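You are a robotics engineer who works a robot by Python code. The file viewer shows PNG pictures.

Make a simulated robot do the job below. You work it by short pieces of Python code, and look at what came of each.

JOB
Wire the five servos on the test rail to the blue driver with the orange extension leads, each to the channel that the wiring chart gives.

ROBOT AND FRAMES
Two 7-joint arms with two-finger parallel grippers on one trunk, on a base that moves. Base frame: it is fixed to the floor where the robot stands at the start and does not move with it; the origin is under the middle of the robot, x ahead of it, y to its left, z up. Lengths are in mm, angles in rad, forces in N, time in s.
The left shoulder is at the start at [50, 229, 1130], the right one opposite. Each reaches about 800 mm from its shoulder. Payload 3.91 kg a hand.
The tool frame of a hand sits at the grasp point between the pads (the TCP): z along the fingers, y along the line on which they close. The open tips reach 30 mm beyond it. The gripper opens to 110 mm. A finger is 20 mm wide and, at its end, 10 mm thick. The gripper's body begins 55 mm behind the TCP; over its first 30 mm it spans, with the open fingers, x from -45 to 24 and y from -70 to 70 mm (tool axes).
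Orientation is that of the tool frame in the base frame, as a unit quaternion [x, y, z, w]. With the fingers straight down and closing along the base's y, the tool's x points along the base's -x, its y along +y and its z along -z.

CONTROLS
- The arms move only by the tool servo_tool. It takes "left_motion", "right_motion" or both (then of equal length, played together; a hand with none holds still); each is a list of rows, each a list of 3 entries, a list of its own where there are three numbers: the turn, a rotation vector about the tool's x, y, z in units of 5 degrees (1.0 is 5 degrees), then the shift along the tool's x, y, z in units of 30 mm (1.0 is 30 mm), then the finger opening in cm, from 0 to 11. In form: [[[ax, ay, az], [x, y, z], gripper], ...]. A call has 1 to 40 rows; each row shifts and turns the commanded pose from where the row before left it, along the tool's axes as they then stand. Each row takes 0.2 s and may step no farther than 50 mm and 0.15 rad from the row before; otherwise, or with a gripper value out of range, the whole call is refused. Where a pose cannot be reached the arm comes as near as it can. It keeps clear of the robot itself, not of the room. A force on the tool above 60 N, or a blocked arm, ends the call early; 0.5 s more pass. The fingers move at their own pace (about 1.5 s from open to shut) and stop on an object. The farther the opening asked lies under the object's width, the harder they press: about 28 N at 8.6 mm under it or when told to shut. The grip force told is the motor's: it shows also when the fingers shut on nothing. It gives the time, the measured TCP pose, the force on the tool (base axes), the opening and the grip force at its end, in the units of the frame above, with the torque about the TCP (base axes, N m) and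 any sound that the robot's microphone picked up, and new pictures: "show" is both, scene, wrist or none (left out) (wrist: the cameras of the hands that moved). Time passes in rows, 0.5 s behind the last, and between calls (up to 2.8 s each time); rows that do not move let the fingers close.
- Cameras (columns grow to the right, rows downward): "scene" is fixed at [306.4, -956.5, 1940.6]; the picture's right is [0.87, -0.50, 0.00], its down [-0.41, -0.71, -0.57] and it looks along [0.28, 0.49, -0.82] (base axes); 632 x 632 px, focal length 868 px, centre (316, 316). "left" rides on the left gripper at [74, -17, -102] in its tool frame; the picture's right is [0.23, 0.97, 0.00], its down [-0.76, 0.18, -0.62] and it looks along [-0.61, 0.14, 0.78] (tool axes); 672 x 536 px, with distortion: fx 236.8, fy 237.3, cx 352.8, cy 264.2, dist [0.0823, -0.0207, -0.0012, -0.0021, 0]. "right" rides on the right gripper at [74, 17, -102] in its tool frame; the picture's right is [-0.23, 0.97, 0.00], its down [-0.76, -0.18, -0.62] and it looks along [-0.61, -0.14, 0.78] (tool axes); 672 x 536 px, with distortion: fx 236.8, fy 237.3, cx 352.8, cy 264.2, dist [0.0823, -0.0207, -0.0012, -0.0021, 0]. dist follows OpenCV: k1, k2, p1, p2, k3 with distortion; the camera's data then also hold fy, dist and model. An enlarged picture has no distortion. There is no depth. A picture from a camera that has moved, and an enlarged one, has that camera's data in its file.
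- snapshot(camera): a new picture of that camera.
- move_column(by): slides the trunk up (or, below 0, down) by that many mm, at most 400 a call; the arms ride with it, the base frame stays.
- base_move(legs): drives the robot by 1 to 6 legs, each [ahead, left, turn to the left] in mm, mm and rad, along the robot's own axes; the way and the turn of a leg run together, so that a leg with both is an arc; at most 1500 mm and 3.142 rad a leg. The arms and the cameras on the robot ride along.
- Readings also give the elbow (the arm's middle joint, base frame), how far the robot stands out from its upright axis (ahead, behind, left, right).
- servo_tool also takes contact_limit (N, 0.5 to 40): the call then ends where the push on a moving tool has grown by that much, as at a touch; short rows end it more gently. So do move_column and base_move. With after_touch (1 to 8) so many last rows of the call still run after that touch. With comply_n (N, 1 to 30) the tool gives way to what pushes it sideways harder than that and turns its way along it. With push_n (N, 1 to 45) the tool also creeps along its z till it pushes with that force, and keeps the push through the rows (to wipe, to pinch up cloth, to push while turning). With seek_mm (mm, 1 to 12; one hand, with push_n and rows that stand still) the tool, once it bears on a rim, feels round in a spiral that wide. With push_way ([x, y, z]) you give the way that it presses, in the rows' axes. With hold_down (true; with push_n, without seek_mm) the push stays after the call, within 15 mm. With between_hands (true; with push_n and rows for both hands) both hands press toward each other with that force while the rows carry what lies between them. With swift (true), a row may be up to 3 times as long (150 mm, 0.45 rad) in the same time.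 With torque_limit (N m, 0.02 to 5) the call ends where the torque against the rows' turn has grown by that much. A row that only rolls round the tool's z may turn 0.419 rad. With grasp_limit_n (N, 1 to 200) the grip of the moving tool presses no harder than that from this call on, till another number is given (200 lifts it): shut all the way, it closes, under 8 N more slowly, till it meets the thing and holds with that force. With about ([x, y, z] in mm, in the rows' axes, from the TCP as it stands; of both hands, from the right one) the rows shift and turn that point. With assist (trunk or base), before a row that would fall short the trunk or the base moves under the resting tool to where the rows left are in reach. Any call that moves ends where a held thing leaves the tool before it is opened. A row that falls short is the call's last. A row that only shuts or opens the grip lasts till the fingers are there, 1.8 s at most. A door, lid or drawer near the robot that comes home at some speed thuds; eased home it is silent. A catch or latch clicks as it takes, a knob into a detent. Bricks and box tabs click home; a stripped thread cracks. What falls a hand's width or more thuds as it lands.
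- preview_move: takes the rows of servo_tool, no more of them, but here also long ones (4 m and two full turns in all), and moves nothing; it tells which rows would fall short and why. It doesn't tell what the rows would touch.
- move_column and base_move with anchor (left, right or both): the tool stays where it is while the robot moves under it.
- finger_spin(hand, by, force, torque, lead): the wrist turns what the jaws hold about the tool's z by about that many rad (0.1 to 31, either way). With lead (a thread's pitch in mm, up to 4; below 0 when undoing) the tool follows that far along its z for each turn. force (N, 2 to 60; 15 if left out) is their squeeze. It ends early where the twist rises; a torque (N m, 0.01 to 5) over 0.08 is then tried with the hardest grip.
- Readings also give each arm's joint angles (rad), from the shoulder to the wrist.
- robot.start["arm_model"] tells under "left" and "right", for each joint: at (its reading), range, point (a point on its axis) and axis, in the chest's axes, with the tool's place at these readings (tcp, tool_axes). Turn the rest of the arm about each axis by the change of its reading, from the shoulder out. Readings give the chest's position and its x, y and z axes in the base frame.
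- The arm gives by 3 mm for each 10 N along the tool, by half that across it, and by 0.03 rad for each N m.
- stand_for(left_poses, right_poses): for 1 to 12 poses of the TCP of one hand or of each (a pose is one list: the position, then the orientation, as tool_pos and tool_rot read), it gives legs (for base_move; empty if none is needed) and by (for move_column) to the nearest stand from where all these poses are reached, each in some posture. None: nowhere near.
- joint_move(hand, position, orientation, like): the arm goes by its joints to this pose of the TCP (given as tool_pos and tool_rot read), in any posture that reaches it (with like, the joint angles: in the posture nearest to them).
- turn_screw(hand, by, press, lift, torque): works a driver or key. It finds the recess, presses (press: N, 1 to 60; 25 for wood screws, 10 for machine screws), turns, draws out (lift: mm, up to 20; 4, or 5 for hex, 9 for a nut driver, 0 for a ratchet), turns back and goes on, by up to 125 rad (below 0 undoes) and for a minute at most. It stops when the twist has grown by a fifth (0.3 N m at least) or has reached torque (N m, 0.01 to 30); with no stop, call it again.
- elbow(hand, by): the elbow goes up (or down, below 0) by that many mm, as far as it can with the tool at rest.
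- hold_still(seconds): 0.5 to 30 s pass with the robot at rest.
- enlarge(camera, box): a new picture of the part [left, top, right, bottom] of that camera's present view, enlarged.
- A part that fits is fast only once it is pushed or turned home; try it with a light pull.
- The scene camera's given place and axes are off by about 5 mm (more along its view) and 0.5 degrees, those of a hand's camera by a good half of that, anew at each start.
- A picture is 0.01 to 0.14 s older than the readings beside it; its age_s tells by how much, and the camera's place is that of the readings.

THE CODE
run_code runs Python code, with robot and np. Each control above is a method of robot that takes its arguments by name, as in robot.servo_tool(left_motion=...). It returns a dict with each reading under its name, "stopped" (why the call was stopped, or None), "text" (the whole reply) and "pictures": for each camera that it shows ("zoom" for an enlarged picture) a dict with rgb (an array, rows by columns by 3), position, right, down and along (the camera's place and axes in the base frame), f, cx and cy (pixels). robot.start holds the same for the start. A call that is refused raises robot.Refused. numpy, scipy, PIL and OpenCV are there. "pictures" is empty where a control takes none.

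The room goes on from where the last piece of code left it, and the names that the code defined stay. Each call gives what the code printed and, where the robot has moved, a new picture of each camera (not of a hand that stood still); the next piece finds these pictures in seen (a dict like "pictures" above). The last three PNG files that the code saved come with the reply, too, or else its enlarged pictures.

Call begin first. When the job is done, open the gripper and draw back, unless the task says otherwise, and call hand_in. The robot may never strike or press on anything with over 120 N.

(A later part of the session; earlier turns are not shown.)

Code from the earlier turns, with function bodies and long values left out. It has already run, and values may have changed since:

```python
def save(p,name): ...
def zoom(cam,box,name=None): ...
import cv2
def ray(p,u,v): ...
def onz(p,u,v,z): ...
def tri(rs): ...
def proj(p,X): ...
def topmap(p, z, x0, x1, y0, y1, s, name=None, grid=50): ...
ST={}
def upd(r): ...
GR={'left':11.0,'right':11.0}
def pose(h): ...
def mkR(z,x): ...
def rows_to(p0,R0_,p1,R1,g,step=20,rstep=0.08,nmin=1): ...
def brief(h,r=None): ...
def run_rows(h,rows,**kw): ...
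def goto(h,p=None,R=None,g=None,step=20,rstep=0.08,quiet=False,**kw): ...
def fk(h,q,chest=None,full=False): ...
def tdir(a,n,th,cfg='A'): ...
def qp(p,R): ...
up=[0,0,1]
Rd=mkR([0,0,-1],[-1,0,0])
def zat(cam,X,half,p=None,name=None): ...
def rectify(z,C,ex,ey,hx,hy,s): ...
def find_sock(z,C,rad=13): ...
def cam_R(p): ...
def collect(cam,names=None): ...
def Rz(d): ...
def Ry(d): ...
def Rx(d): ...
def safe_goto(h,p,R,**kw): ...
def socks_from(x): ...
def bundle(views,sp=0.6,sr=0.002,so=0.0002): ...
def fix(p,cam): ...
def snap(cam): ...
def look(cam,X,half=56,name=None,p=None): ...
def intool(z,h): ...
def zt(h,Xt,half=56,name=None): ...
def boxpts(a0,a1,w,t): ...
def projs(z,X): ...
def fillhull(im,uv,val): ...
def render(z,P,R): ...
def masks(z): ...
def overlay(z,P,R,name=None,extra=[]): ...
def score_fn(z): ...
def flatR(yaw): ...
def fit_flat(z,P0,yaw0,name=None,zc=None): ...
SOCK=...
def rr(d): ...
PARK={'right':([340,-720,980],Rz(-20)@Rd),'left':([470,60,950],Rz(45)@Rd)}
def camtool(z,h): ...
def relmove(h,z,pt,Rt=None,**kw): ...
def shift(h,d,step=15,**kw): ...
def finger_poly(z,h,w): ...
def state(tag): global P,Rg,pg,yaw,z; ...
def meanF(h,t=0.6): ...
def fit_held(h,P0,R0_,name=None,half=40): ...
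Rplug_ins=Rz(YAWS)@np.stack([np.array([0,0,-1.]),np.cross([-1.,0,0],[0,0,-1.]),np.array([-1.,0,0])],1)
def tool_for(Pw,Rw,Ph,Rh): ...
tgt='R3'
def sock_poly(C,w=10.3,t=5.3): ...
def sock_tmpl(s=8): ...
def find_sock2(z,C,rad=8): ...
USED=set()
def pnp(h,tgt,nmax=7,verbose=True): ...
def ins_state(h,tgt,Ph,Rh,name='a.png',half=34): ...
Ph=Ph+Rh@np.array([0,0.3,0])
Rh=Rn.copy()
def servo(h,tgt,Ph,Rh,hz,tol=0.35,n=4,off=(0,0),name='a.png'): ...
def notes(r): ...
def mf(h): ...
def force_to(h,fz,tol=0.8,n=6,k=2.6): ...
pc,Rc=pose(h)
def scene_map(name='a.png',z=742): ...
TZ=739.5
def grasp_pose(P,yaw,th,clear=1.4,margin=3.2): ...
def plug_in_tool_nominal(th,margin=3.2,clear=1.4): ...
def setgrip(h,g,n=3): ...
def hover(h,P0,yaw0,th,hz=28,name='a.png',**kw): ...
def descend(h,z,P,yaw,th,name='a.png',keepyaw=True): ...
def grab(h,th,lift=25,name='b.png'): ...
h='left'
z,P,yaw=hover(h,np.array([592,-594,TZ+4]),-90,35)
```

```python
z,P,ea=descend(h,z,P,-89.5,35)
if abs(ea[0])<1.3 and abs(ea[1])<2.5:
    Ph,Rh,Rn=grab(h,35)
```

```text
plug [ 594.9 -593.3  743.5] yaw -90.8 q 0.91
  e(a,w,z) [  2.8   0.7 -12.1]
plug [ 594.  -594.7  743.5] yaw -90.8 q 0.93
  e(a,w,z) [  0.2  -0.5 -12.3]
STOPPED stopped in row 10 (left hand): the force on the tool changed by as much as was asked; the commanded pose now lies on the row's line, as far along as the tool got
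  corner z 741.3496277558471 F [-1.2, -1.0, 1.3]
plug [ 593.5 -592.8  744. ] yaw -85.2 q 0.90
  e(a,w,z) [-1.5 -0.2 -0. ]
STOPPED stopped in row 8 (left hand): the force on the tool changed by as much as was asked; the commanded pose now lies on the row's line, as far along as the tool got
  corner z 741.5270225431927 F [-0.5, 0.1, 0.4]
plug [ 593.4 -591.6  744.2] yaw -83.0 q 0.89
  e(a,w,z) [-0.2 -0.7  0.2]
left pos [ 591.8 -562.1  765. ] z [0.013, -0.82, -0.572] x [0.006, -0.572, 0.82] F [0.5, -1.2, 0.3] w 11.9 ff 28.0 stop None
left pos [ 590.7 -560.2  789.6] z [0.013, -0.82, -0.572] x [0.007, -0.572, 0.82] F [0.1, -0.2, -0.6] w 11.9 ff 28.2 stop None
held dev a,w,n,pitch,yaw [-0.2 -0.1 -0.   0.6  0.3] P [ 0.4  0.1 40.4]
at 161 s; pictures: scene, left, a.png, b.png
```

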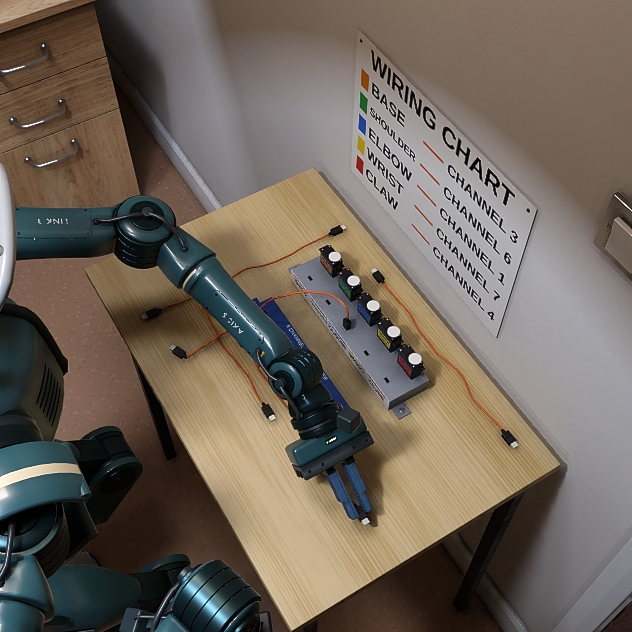

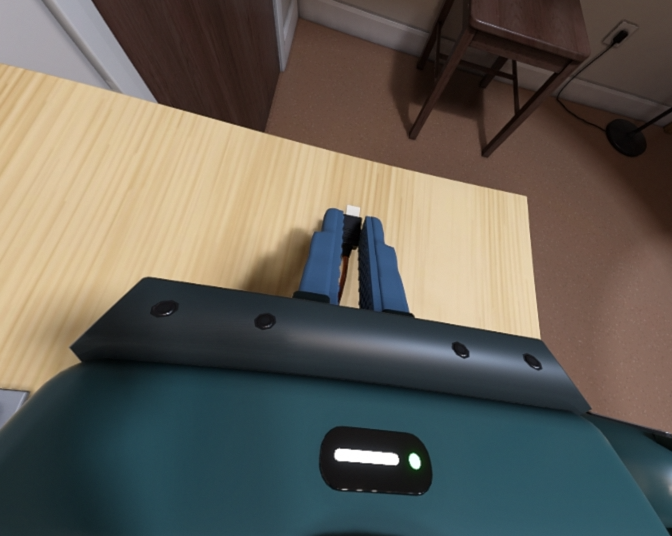

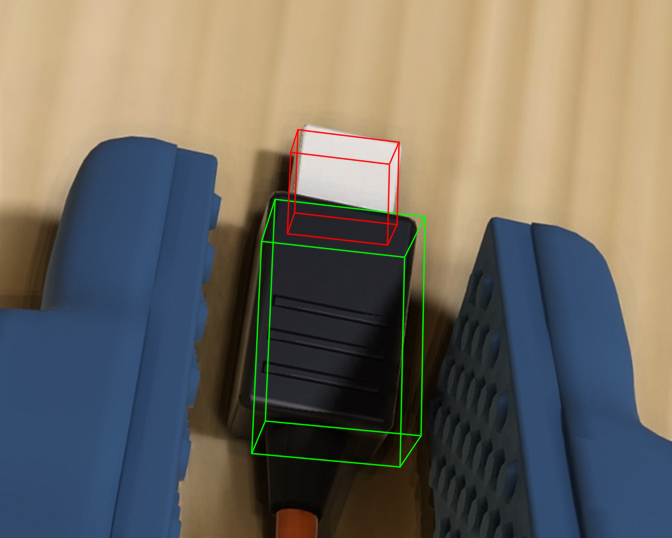

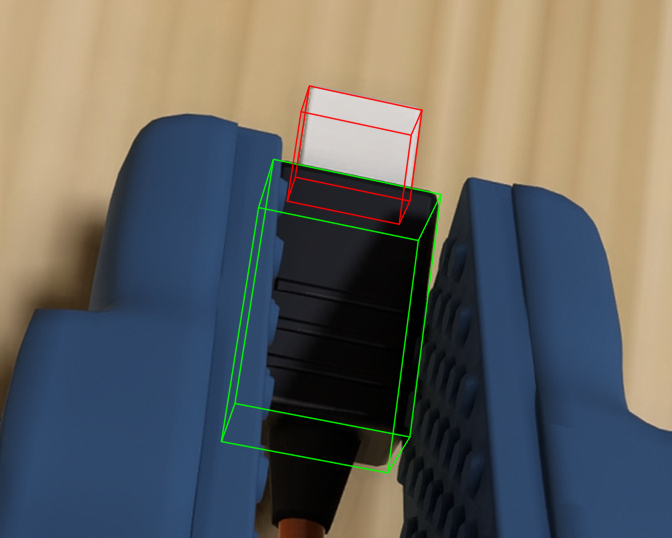

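```python
def masks(z):
    im=cv2.GaussianBlur(z['rgb'],(0,0),0.8).astype(np.float32);r,g,b=im[...,0],im[...,1],im[...,2];mx=im.max(2)
    blue=((b-r)>0.28*b+3)
    dark=(mx<z.get('dthr',75))&~blue&((r-b)<9)
    white=(mx>110)&(np.abs(r-b)<0.13*mx)
    return dark,white,blue|((mx<70)&~dark)
Rh=Rn.copy()
safe_goto(h,[590,-600,960],pose(h)[1],step=10)
safe_goto(h,[560,-610,1040],pose(h)[1],step=10)
zoom('scene',[180,330,480,630],'a.png');
```

```text
left pos [ 589.9 -600.6  960. ] z [0.013, -0.82, -0.572] x [0.006, -0.572, 0.82] F [-0.2, 0.7, 0.3] w 11.9 ff 27.9 stop None
  err [-0.1 -0.6  0. ] [0.04, -0.04, -0.07] q [1.656, -0.269, -1.658, 1.056, -1.096, 0.595, -0.431]
left pos [ 560.6 -609.1 1039.4] z [0.013, -0.82, -0.572] x [0.006, -0.572, 0.82] F [0.4, 0.5, 0.1] w 11.9 ff 27.6 stop None
  err [ 0.6  0.9 -0.6] [0.0, 0.0, 0.0] q [1.829, -0.281, -1.597, 1.1, -1.072, 0.656, -0.288]
at 167 s; pictures: scene, left, a.png
```

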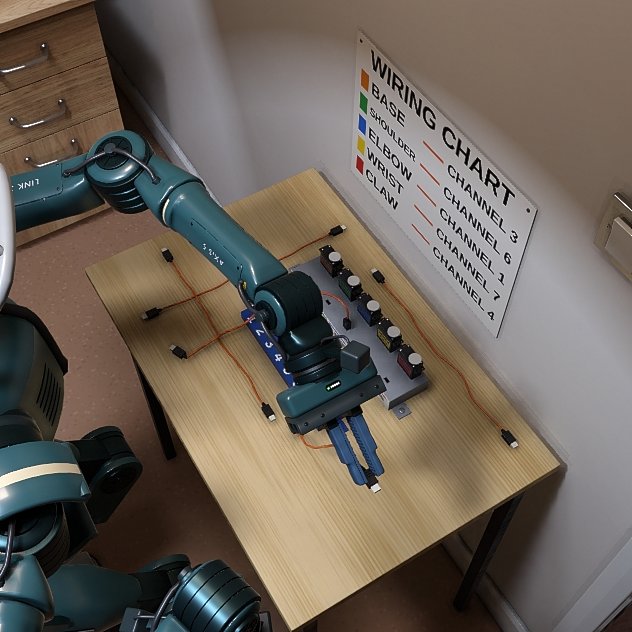

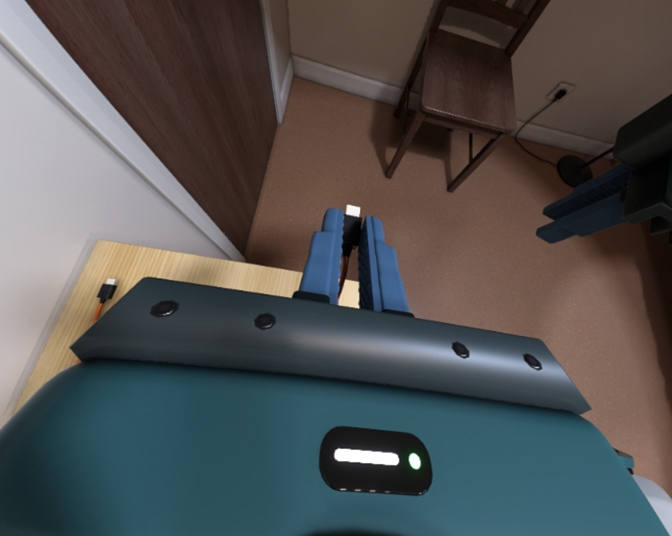

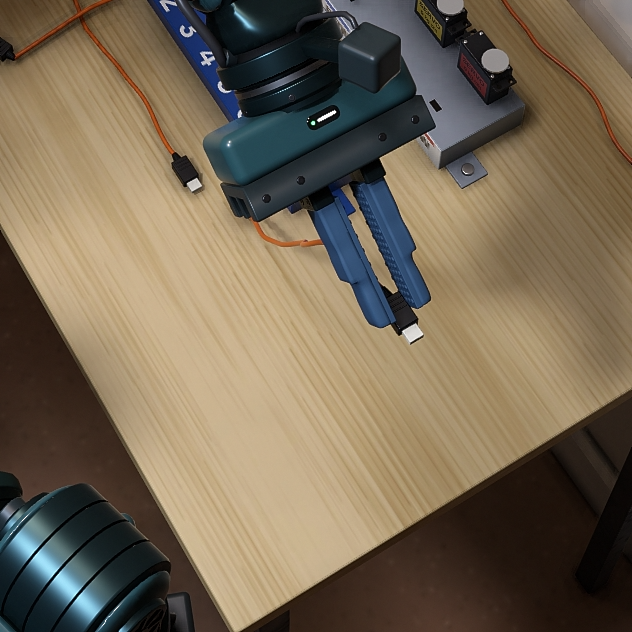

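```python
safe_goto(h,[530,-625,1085],pose(h)[1],step=10)
p=snap('right');save(p,'b.png')
zoom('scene',[180,330,480,630],'a.png');
```

```text
left pos [ 529.5 -625.1 1086.1] z [0.013, -0.82, -0.572] x [0.006, -0.572, 0.82] F [0.8, -0.2, -0.1] w 11.9 ff 28.3 stop None
  err [-0.5 -0.1  1.1] [0.0, 0.0, 0.0] q [1.943, -0.33, -1.548, 1.082, -1.054, 0.695, -0.195]
at 170 s; pictures: scene, left, b.png, a.png
```

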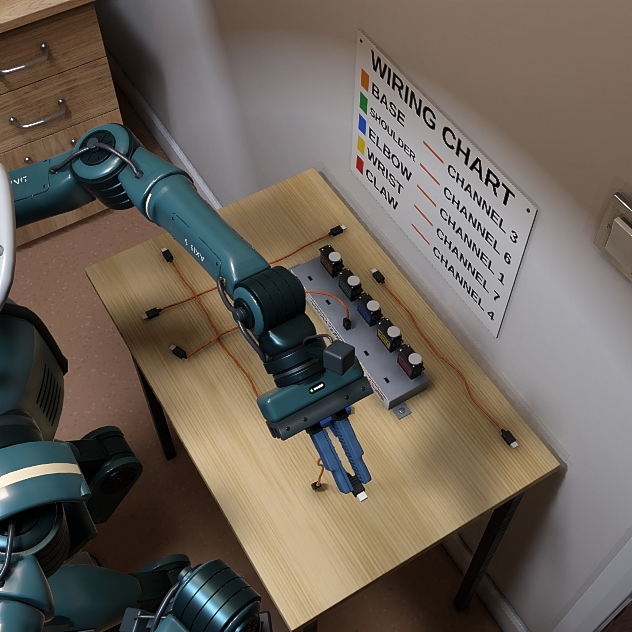

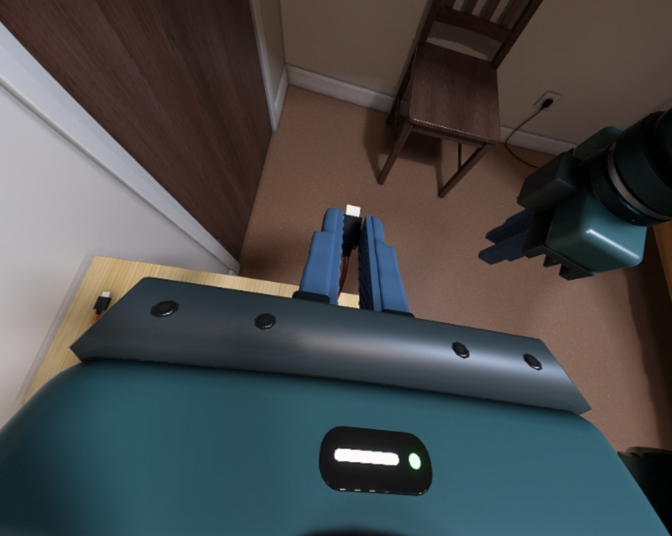

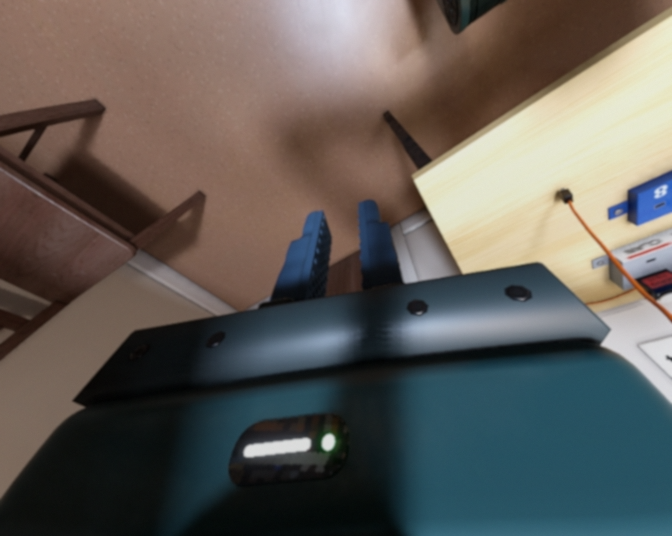

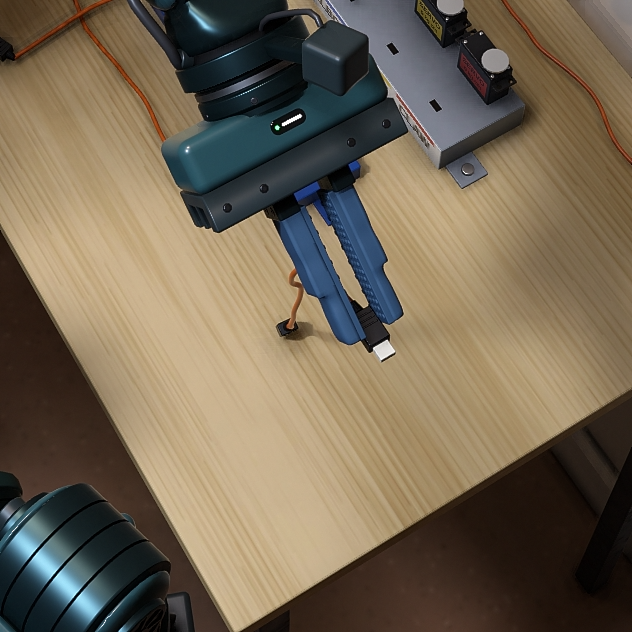

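```python
safe_goto(h,[535,-560,1050],pose(h)[1],step=6,quiet=True)
safe_goto(h,[550,-490,990],pose(h)[1],step=8,quiet=True)
zoom('scene',[180,330,480,630],'a.png')
pt,Rt=tool_for([660,-420,900],Rplug_ins,Ph,Rh)
safe_goto(h,pt,Rt,step=10,rstep=0.06)
zoom('scene',[180,330,480,630],'b.png');
```

```text
left pos [ 637.6 -421.1  932.7] z [0.572, 0.012, -0.82] x [-0.82, -0.017, -0.572] F [0.1, -0.3, 0.0] w 11.9 ff 28.0 stop None
  err [ 0.4 -0.5 -0.6] [-0.02, 0.09, -0.09] q [2.07, -0.244, -2.014, 1.393, -1.606, 1.157, -1.454]
at 183 s; pictures: scene, left, a.png, b.png
```

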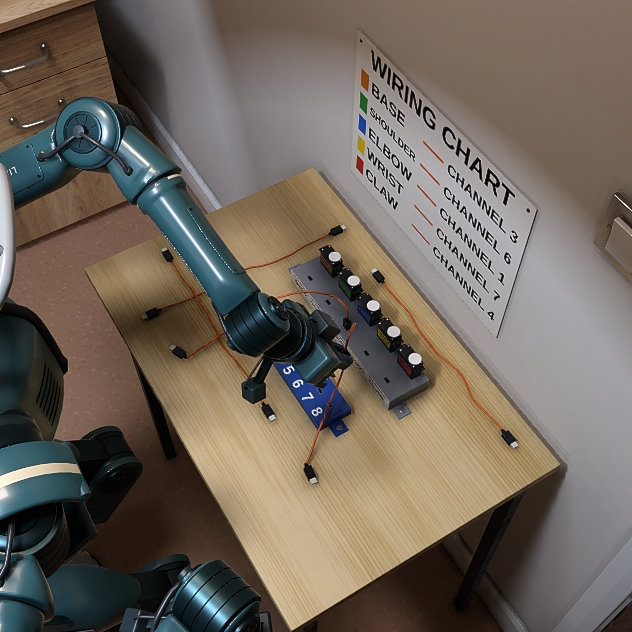

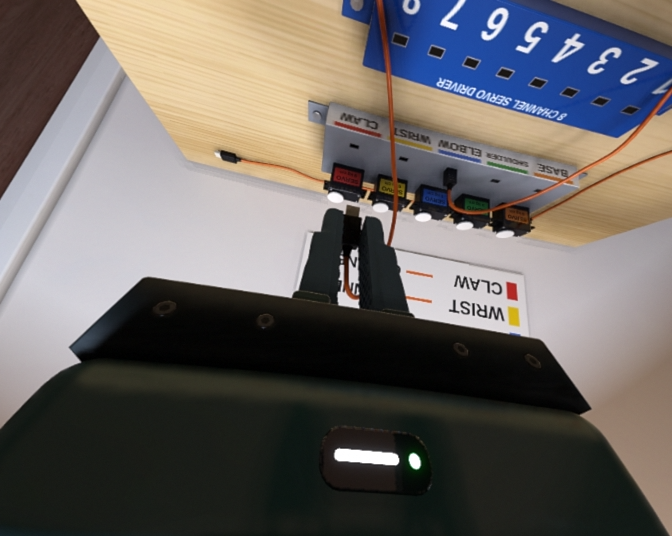

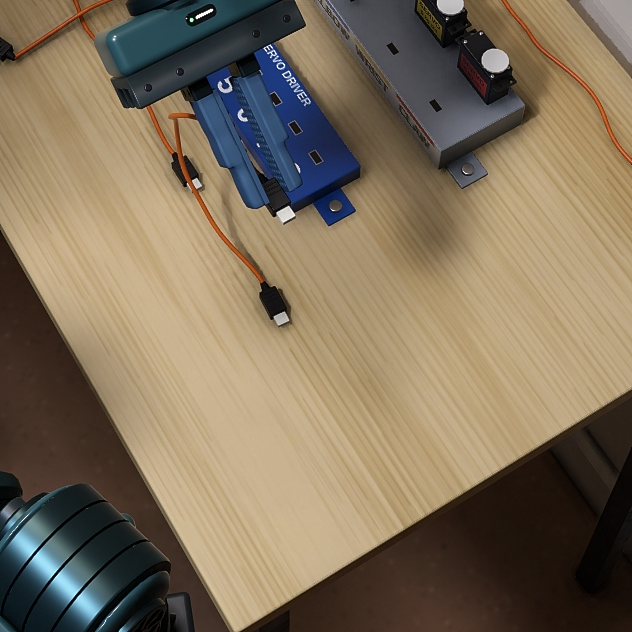

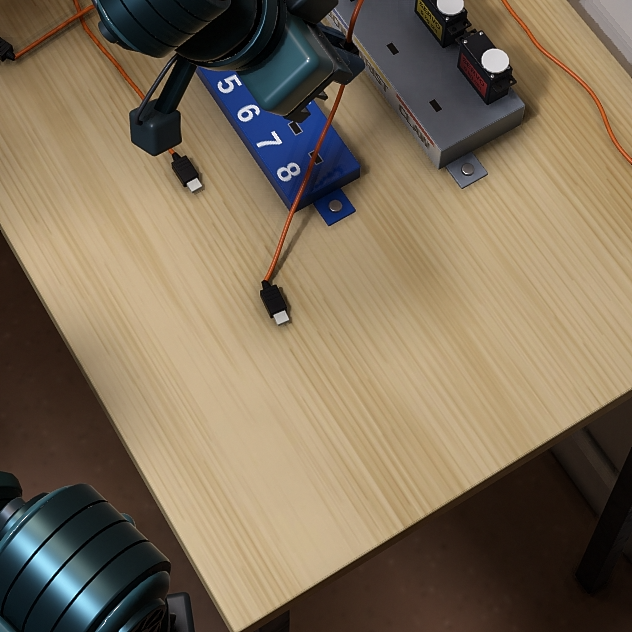

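```python
tgt='R4'
def approach(h,tgt,Ph,Rh,hz=18,via=True):
    if via:
        pt,Rt=tool_for(SOCK[tgt]+[-15,0,8+60],Rplug_ins,Ph,Rh);safe_goto(h,pt,Rt,step=10,rstep=0.06,quiet=True)
    pt,Rt=tool_for(SOCK[tgt]+[0,0,8+hz],Rplug_ins,Ph,Rh);safe_goto(h,pt,Rt,step=8,rstep=0.06,quiet=True);brief(h)
approach(h,tgt,Ph,Rh)
z,d,rot=ins_state(h,tgt,Ph,Rh)
```

```text
left pos [ 717.9 -362.7  826.1] z [0.581, 0.016, -0.814] x [-0.814, -0.018, -0.581] F [0.8, -0.3, 0.7] w 11.9 ff 28.2 stop None
pnp {'R4': 0.96, 'R5': 0.97, 'D5': 0.81, 'R2': 0.95, 'D4': 0.94, 'R1': 0.98} dP [ 0.6 -0.6  0. ] dR mrad [-0.8 -0.8 -0.5] res 0.33719527451347986
tip-socket [-0.69, -0.7, 16.58] rot [ 0.2 -0.5  0. ] F [0.8, -0.3, 0.7]
at 188 s; pictures: scene, left, a.png
```

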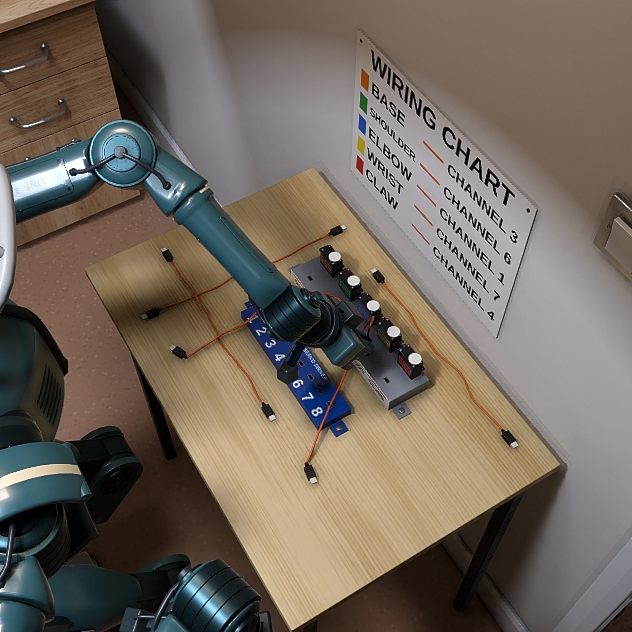

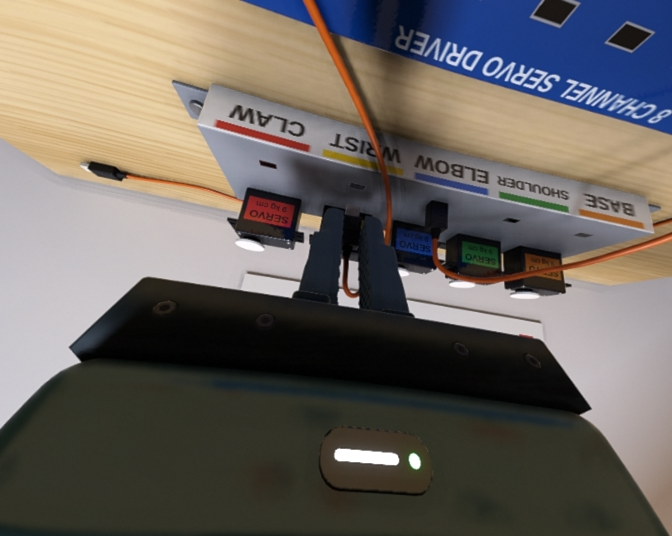

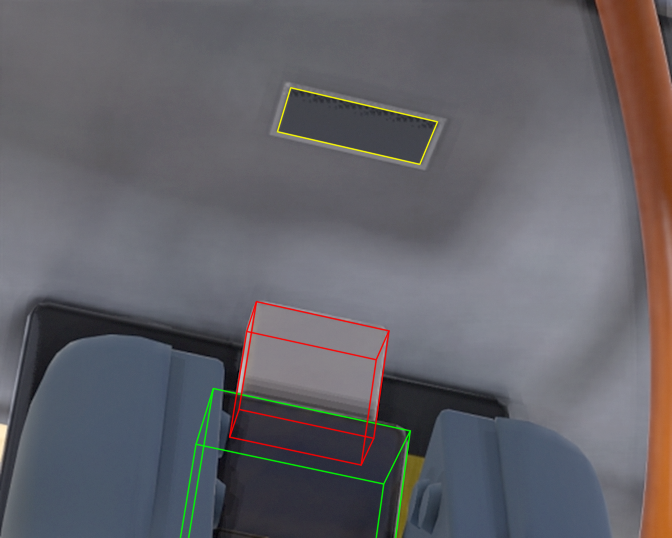

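```python
def gam(z,name):
    zz=dict(z);zz['rgb']=(255*(z['rgb']/255.)**0.7).astype(np.uint8);save(zz,name)
def push_home(h,tgt,Ph,Rh,fmax=13):
    r=shift(h,[0,0,-8],step=0.5,contact_limit=4)
    z,d,rot=ins_state(h,tgt,Ph,Rh)
    if d[2]>-1.0:
        print('on the rim');gam(z,'b.png');return False,z,d
    for i in range(10):
        f=mf(h)
        if f[2]>fmax:break
        lat=np.clip(f[:2]/8,-0.6,0.6)
        r=shift(h,[lat[0],lat[1],-3 if f[2]<8 else -2],step=0.5,contact_limit=9)
        print('  F',f,'->',ST[h+'_force'])
    z,d,rot=ins_state(h,tgt,Ph,Rh);gam(z,'b.png')
    return d[2]<-7.4,z,d
z,d,rot=servo(h,tgt,Ph,Rh,3,off=(0.1,0.1))
ok,z,d=push_home(h,tgt,Ph,Rh);print(ok)
```

```text
pnp {'R4': 0.96, 'R5': 0.97, 'D5': 0.79, 'R2': 0.95, 'D4': 0.94, 'R1': 0.98} dP [ 0.6 -0.6  0. ] dR mrad [-0.8 -0.8 -0.5] res 0.3569751560198453
tip-socket [-0.69, -0.7, 16.58] rot [ 0.2 -0.5  0. ] F [0.8, -0.3, 0.7]
pnp {'R4': 0.75, 'R5': 0.96, 'D5': 0.91, 'R2': 0.97, 'D4': 0.95, 'R1': 0.99} dP [1.4 0.2 0.2] dR mrad [-0.4 -0.6  1.2] res 0.29743432603113185
tip-socket [0.6, 0.6, 3.28] rot [ 0.2 -0.5  0.1] F [-0.3, 0.2, -0.5]
pnp {'R4': 0.79, 'R5': 0.96, 'D5': 0.9, 'R2': 0.96, 'D4': 0.93, 'R1': 0.97} dP [-0.5  1.4  1.3] dR mrad [ 0.2 -0.5 -0.4] res 0.31292901351653857
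tip-socket [-0.0, -0.57, 3.32] rot [ 0.2 -0.5  0. ] F [-0.4, -0.5, -0.3]
pnp {'R4': 0.78, 'R5': 0.97, 'D6': 0.87, 'D5': 0.91, 'R2': 0.96, 'D4': 0.95, 'R1': 0.98} dP [-0.1 -0.6  0.7] dR mrad [-1.  -0.7  1.1] res 0.29234188926891
tip-socket [-0.62, 0.5, 2.28] rot [ 0.2 -0.5  0.1] F [0.4, 0.3, -0.3]
pnp {'R4': 0.78, 'R5': 0.96, 'D5': 0.91, 'R2': 0.96, 'D4': 0.94, 'R1': 0.98} dP [ 0.6 -0.9  0.7] dR mrad [-0.6 -0.8  0.9] res 0.1861372488449753
tip-socket [0.39, 0.38, 3.12] rot [ 0.2 -0.5  0. ] F [-0.1, 1.0, 0.4]
STOPPED stopped in row 16 (left hand): the force on the tool changed by as much as was asked; the commanded pose now lies on the row's line, as far along as the tool got
pnp {'R4': 0.59, 'R5': 0.97, 'D6': 0.92, 'D5': 0.93, 'R2': 0.96, 'D4': 0.94, 'R1': 0.98} dP [ 0.9 -1.2 -0.7] dR mrad [-0.2 -1.4 -1.4] res 0.43972281391513324
tip-socket [-0.1, 0.58, -1.86] rot [ 0.2 -0.5  0.1] F [-0.2, 0.3, 0.4]
  F [0.3 0.1 0. ] -> [-0.2, 1.2, 5.4]
  F [-0.6 -0.3  5.2] -> [0.6, -1.2, 6.9]
  F [ 0.3 -1.1  6.6] -> [0.3, -0.1, 5.4]
  F [ 0.8 -0.6  6.1] -> [-2.4, 0.0, 11.2]
  F [-2.4 -0.1 11.3] -> [-0.8, 0.2, 13.8]
pnp {'R4': 0.45, 'R5': 0.97, 'D6': 0.94, 'D5': 0.93, 'R2': 0.96, 'D4': 0.93, 'R1': 0.96} dP [ 1.  -0.4 -0.1] dR mrad [ 0.1 -0.6 -0.2] res 0.3320132305884016
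tip-socket [0.01, 0.17, -8.2] rot [-0.1 -1.2  0.5] F [-0.4, 0.2, 14.0]
True
at 205 s; pictures: scene, left, a.png, b.png
```

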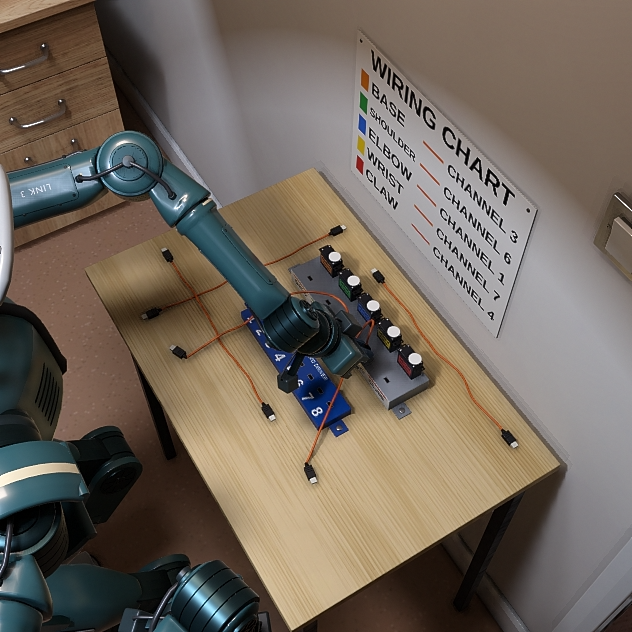

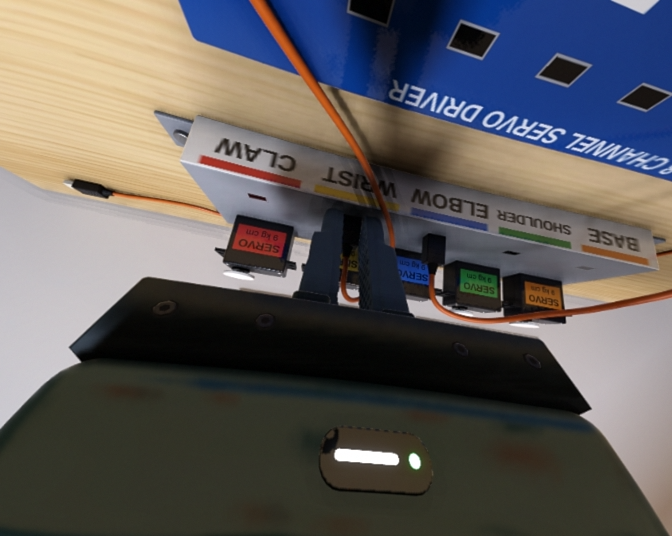

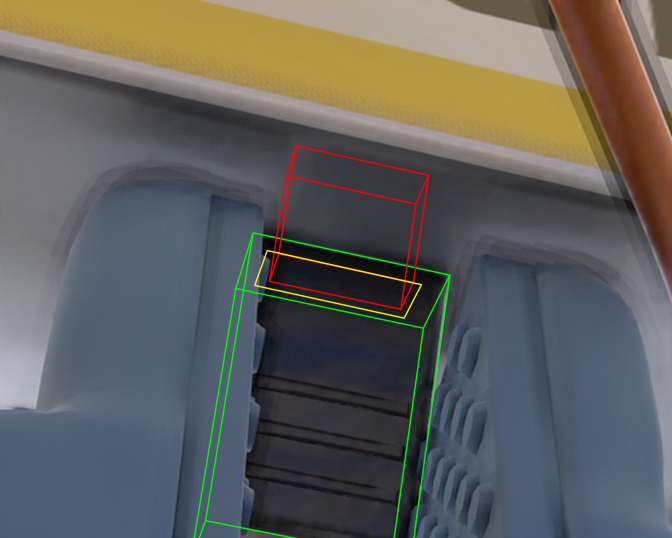

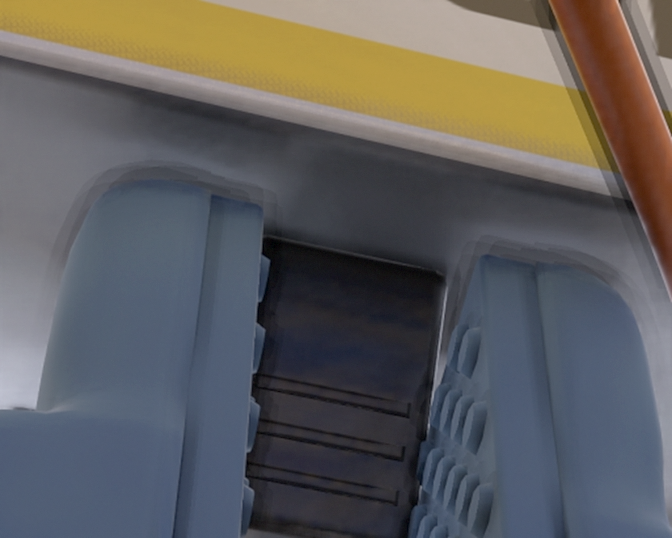

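```python
def release(h,tgt,Ph,Rh,g=1.9,back=45,pull=True):
    if pull:
        force_to(h,-1.8,tol=1.0)
        z,d,rot=ins_state(h,tgt,Ph,Rh,name=None)
        force_to(h,9,tol=2.5)
    force_to(h,2,tol=1.5)
    setgrip(h,g,4);brief(h)
    pc,Rc=pose(h);shift(h,-Rc[:,2]*back,step=5,contact_limit=4);brief(h)
    USED.add(tgt)
    z=look(h,SOCK[tgt]+[0,0,12],36);gam(z,'a.png')
release(h,tgt,Ph,Rh)
save(snap(h),'b.png')
pc,Rc=pose(h);shift(h,-Rc[:,2]*50+[-20,0,0],step=8);brief(h)
```

```text
F [-0.7  0.4 14.2]
  F [ 0.2 -0.5 10.1]
  F [ 1.4 -2.5  3.4]
  F [ 0.7 -0.1 -1.8]
pnp {'R4': 0.45, 'R5': 0.97, 'D6': 0.93, 'D5': 0.92, 'R2': 0.97, 'D4': 0.93, 'R1': 0.97} dP [ 0.6 -0.8  0. ] dR mrad [-0.5  0.4  0.5] res 0.37350765346189085
tip-socket [-0.07, 0.2, -8.07] rot [-0.  -0.2  0.5] F [-0.4, -0.1, -2.2]
  F [ 0.3 -0.3 -2.1]
  F [-3.4  1.2  5.7]
  F [-2.1  0.9  6.5]
  F [-0.2  0.3  8.2]
  F [-0.4 -0.1  7.9]
  F [-1.6  0.2  4.6]
  F [ 0.1 -1.7  2.6]
left pos [ 718.1 -359.6  800.3] z [0.574, 0.015, -0.819] x [-0.818, -0.022, -0.574] F [-0.5, -0.2, 0.0] w 18.9 ff 0.1 stop None
left pos [ 689.7 -361.4  837.1] z [0.574, 0.016, -0.819] x [-0.818, -0.024, -0.574] F [0.2, -0.4, -1.1] w 18.9 ff 0.0 stop None
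left pos [ 643.3 -360.8  877.6] z [0.576, 0.015, -0.817] x [-0.817, -0.022, -0.576] F [0.1, 0.3, -0.5] w 18.9 ff 0.1 stop None
at 222 s; pictures: scene, left, a.png, b.png
```

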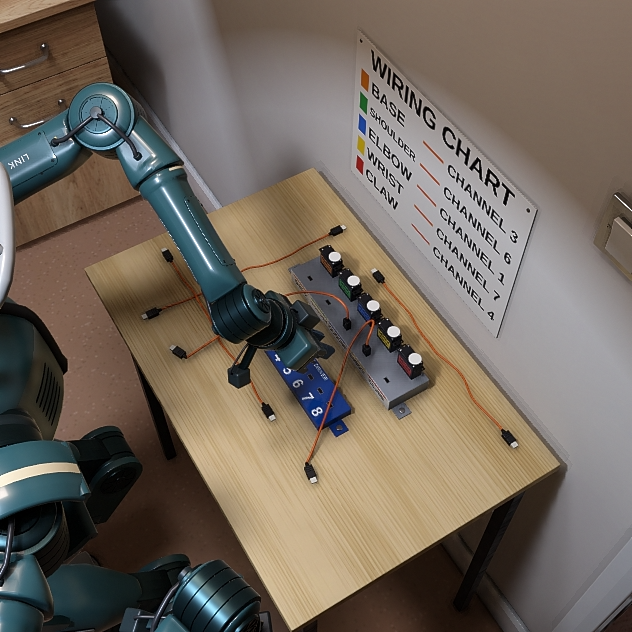

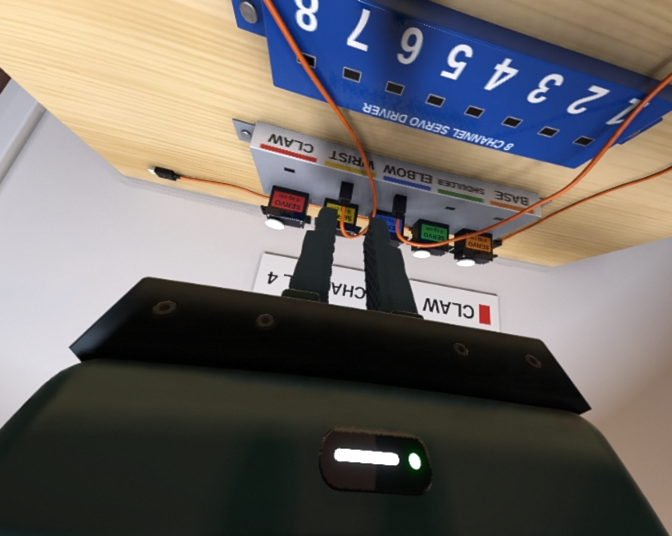

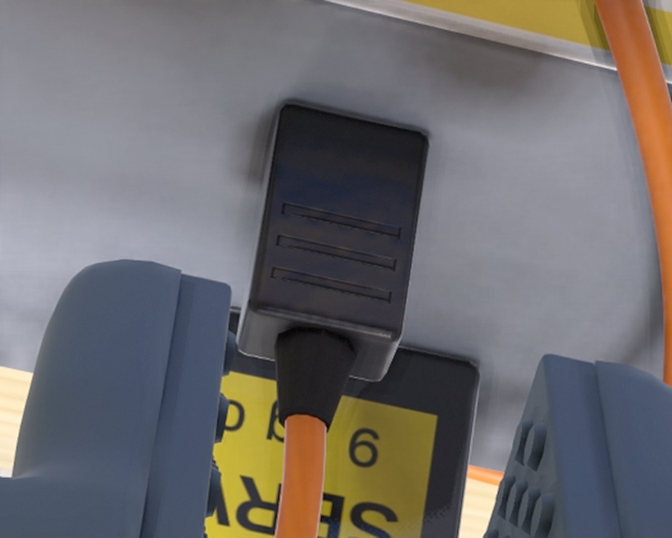

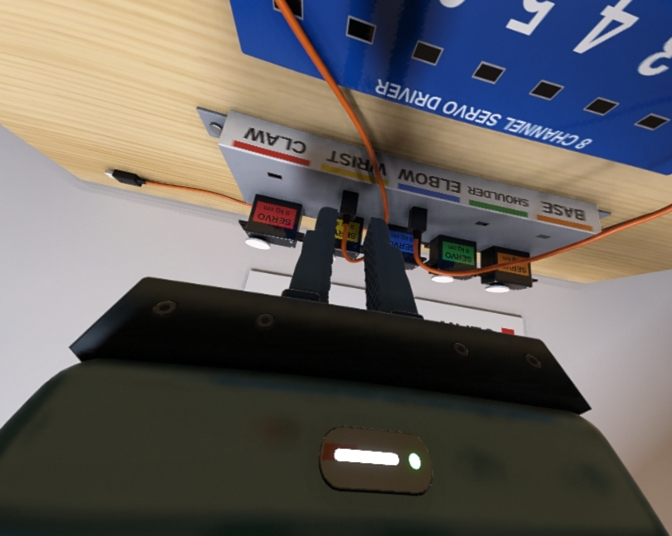

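```python
pl=snap('left');ps=snap('scene')
A1=tri([ray(ps,350.5,173),ray(pl,499,287)]);A2=tri([ray(ps,498,337),ray(pl,262,253)]);print(A1,A2)
za=look('left',A2[0],40,'a.png');zb=look('scene',A2[0],40,'b.png')
zc=look('scene',[790,-420,800],60,'c.png')
print(tri([ray(ps,415,358.5),ray(pl,273,224)]))
```

```text
(array([911.2, -26.1, 787. ]), [0.05673933429403699, 0.05673933429409311]) (array([ 918.1, -459.5,  806.8]), [1.6589339523824438, 1.6589339523825364])
(array([ 782.5, -428.6,  809.7]), [1.2460044300025925, 1.2460044300026916])
at 222 s; pictures: a.png, b.png, c.png
```

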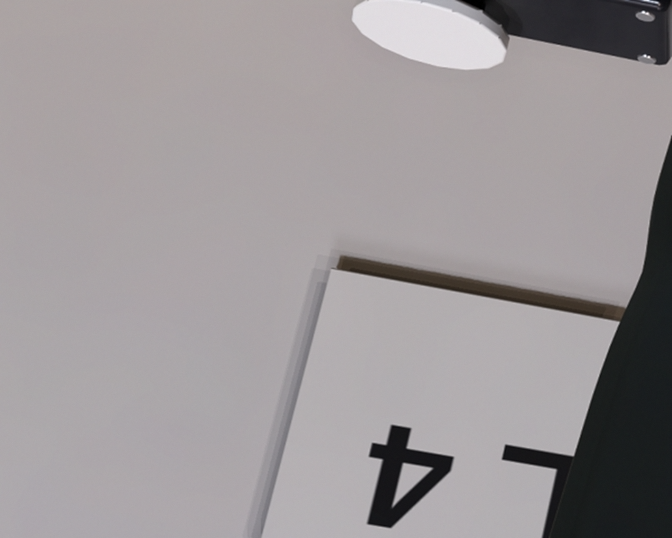

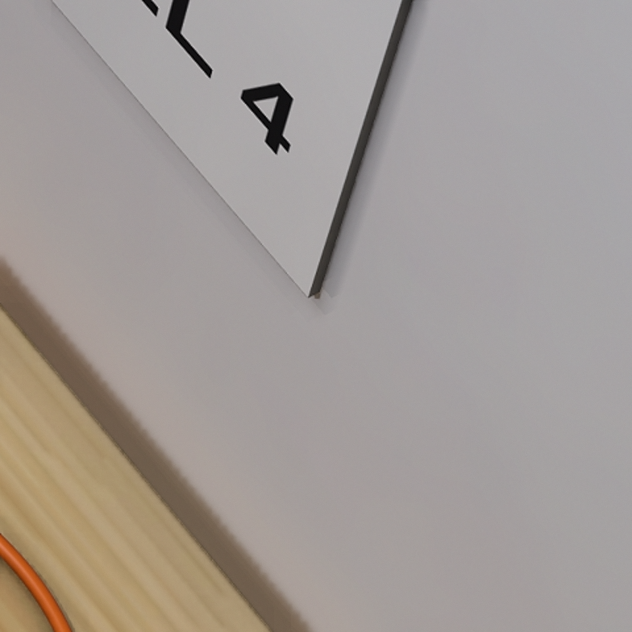

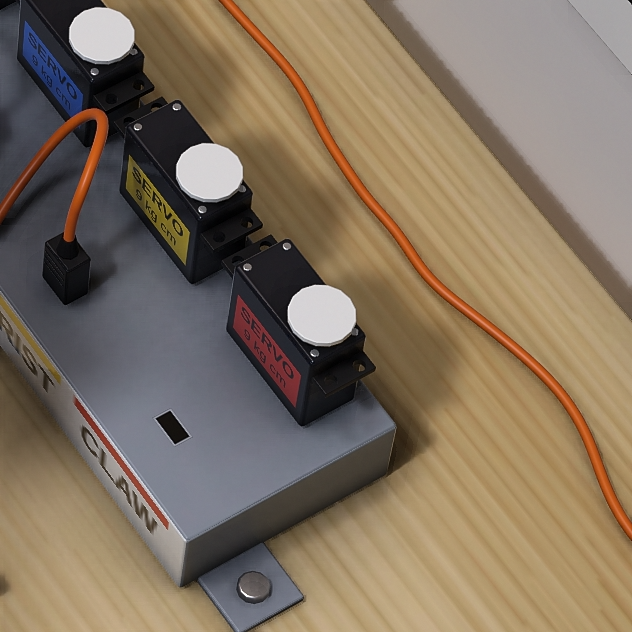

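```python
shift('left',[-60,0,70],step=12)
safe_goto('left',*PARK['left'],quiet=True)
def preview_seq(h,poses):
    p0,R0_=pose(h);rows=[];idx=[]
    for p,R in poses:
        rr_=rows_to(p0,R0_,np.array(p,float),R,GR[h],step=150,rstep=0.5);rows+=rr_;idx.append(len(rows));p0,R0_=np.array(p,float),R
    print(idx,robot.preview_move(**{h+'_motion':rows})['text'])
def cornerpose(C,yaw,th,cfg):
    R=tdir(Rz(yaw)[:,0],up,th,cfg);s=-10 if cfg=='A' else 10
    return np.array(C,float)-R@np.array([s,0,30]),R
for yw,th in [(45,50),(40,50),(-45,50),(-45,60)]:
    g=cornerpose([858,-545,741],yw,th,'B')
    print(yw,th,end=' ');preview_seq('right',[([560,-620,920],Rd),(g[0]+[0,0,60],g[1]),g])
for yw,th,c in [(180,35,(500,-590)),(180,45,(500,-590)),(180,45,(560,-590)),(135,40,(520,-540)),(90,35,(500,-480))]:
    g=grasp_pose([c[0],c[1],744],yw,th)
    print('pick',yw,th,c,end=' ');preview_seq('right',[([560,-620,920],Rd),(g[0]+[0,0,60],g[1]),g])
scene_map()
```

```text
45 50 [2, 5, 6] right hand would fall short: row 4, 5, 6 (row 4: joint 7 at its end (1 is at the shoulder); short by 45.0 mm and 0.157 rad; another posture of the arm reaches the last pose; with assist the robot looks for a place from which the rows are in reach)
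40 50 [2, 5, 6] right hand would fall short: row 4, 5, 6 (row 4: joint 7 at its end (1 is at the shoulder); short by 29.0 mm and 0.087 rad; another posture of the arm reaches the last pose; with assist the robot looks for a place from which the rows are in reach)
-45 50 [2, 5, 6] every row is in reach
-45 60 [2, 5, 6] every row is in reach
pick 180 35 (500, -590) [2, 4, 5] every row is in reach
pick 180 45 (500, -590) [2, 4, 5] every row is in reach
pick 180 45 (560, -590) [2, 4, 5] every row is in reach
pick 135 40 (520, -540) [2, 5, 6] every row is in reach
pick 90 35 (500, -480) [2, 6, 7] every row is in reach
at 229 s; pictures: scene, left, a.png
```

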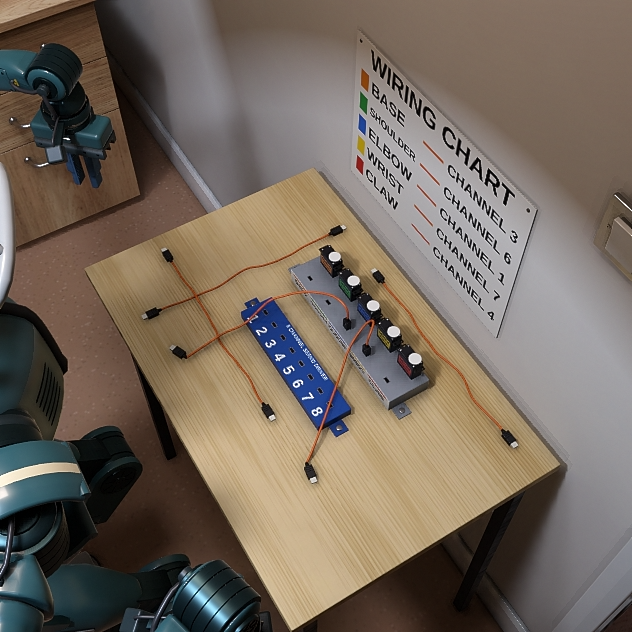

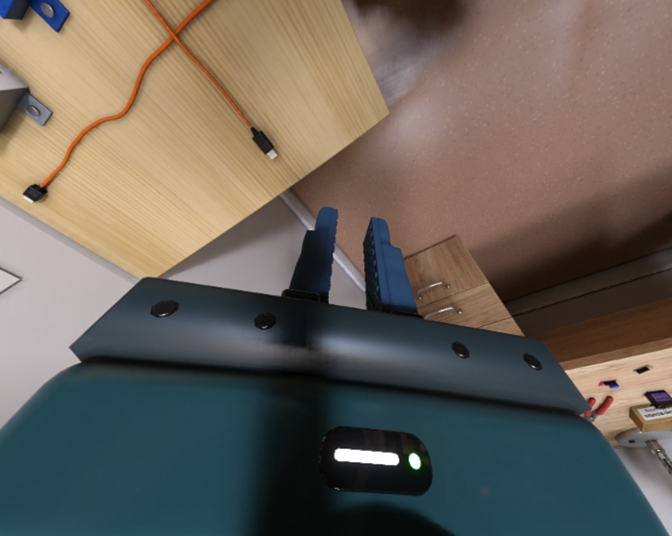

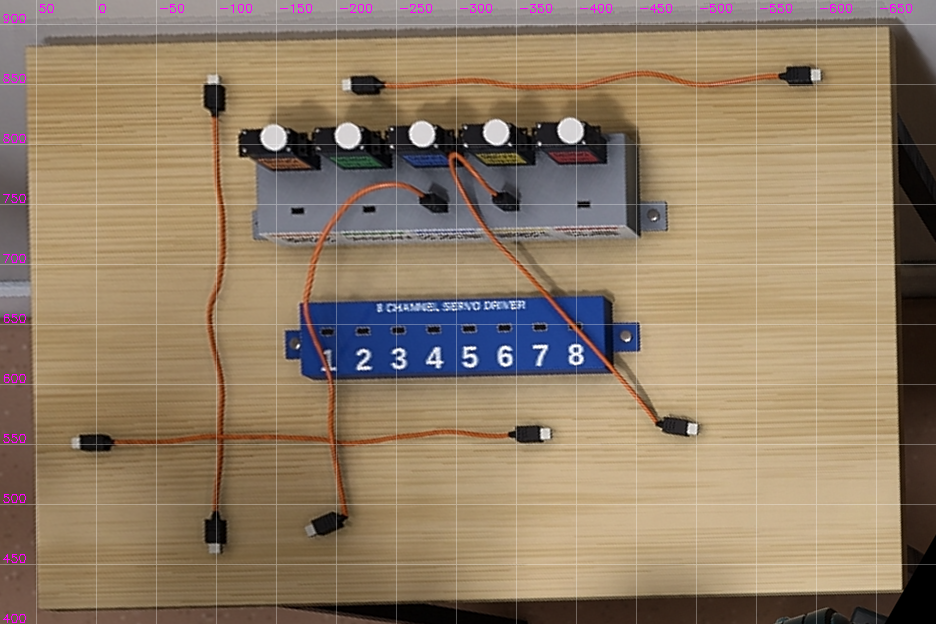

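```python
r=upd(robot.base_move(legs=[[40,0,0]]));print(r['stopped'],ST['robot x, y, heading'])
h='right';GR[h]=3.2
PA=np.array([859,-594,TZ+4]);Cb=PA+[0,10,0]
aw=Rz(-55)[:,0]
g=cornerpose([*(Cb-aw*6)[:2],741],-55,68,'B')
preview_seq(h,[([560,-640,940],Rd),(g[0]+[-25,0,60],g[1]),g])
safe_goto(h,[560,-640,940],Rd,quiet=True)
safe_goto(h,g[0]+[-25,0,60],g[1])
z=look(h,Cb,45);P,yaw=fit_flat(z,PA,-90,'a.png')
zoom('scene',[400,280,620,500],'b.png');
```

```text
None [188.3, -285.3, -0.003]
[2, 5, 6] every row is in reach
right pos [ 827.3 -581.5  835.4] z [0.219, -0.307, -0.926] x [-0.535, 0.756, -0.377] F [-0.2, 0.3, 0.0] w 31.9 ff 0.0 stop None
  err [-2.1 -4.   2.8] [-0.11, -0.13, 0.31] q [1.306, 0.487, -1.215, 1.025, -2.272, 1.581, -1.717]
plug [ 856.1 -597.6  743.5] yaw -92.8 q 0.53
at 236 s; pictures: scene, right, left, a.png, b.png
```

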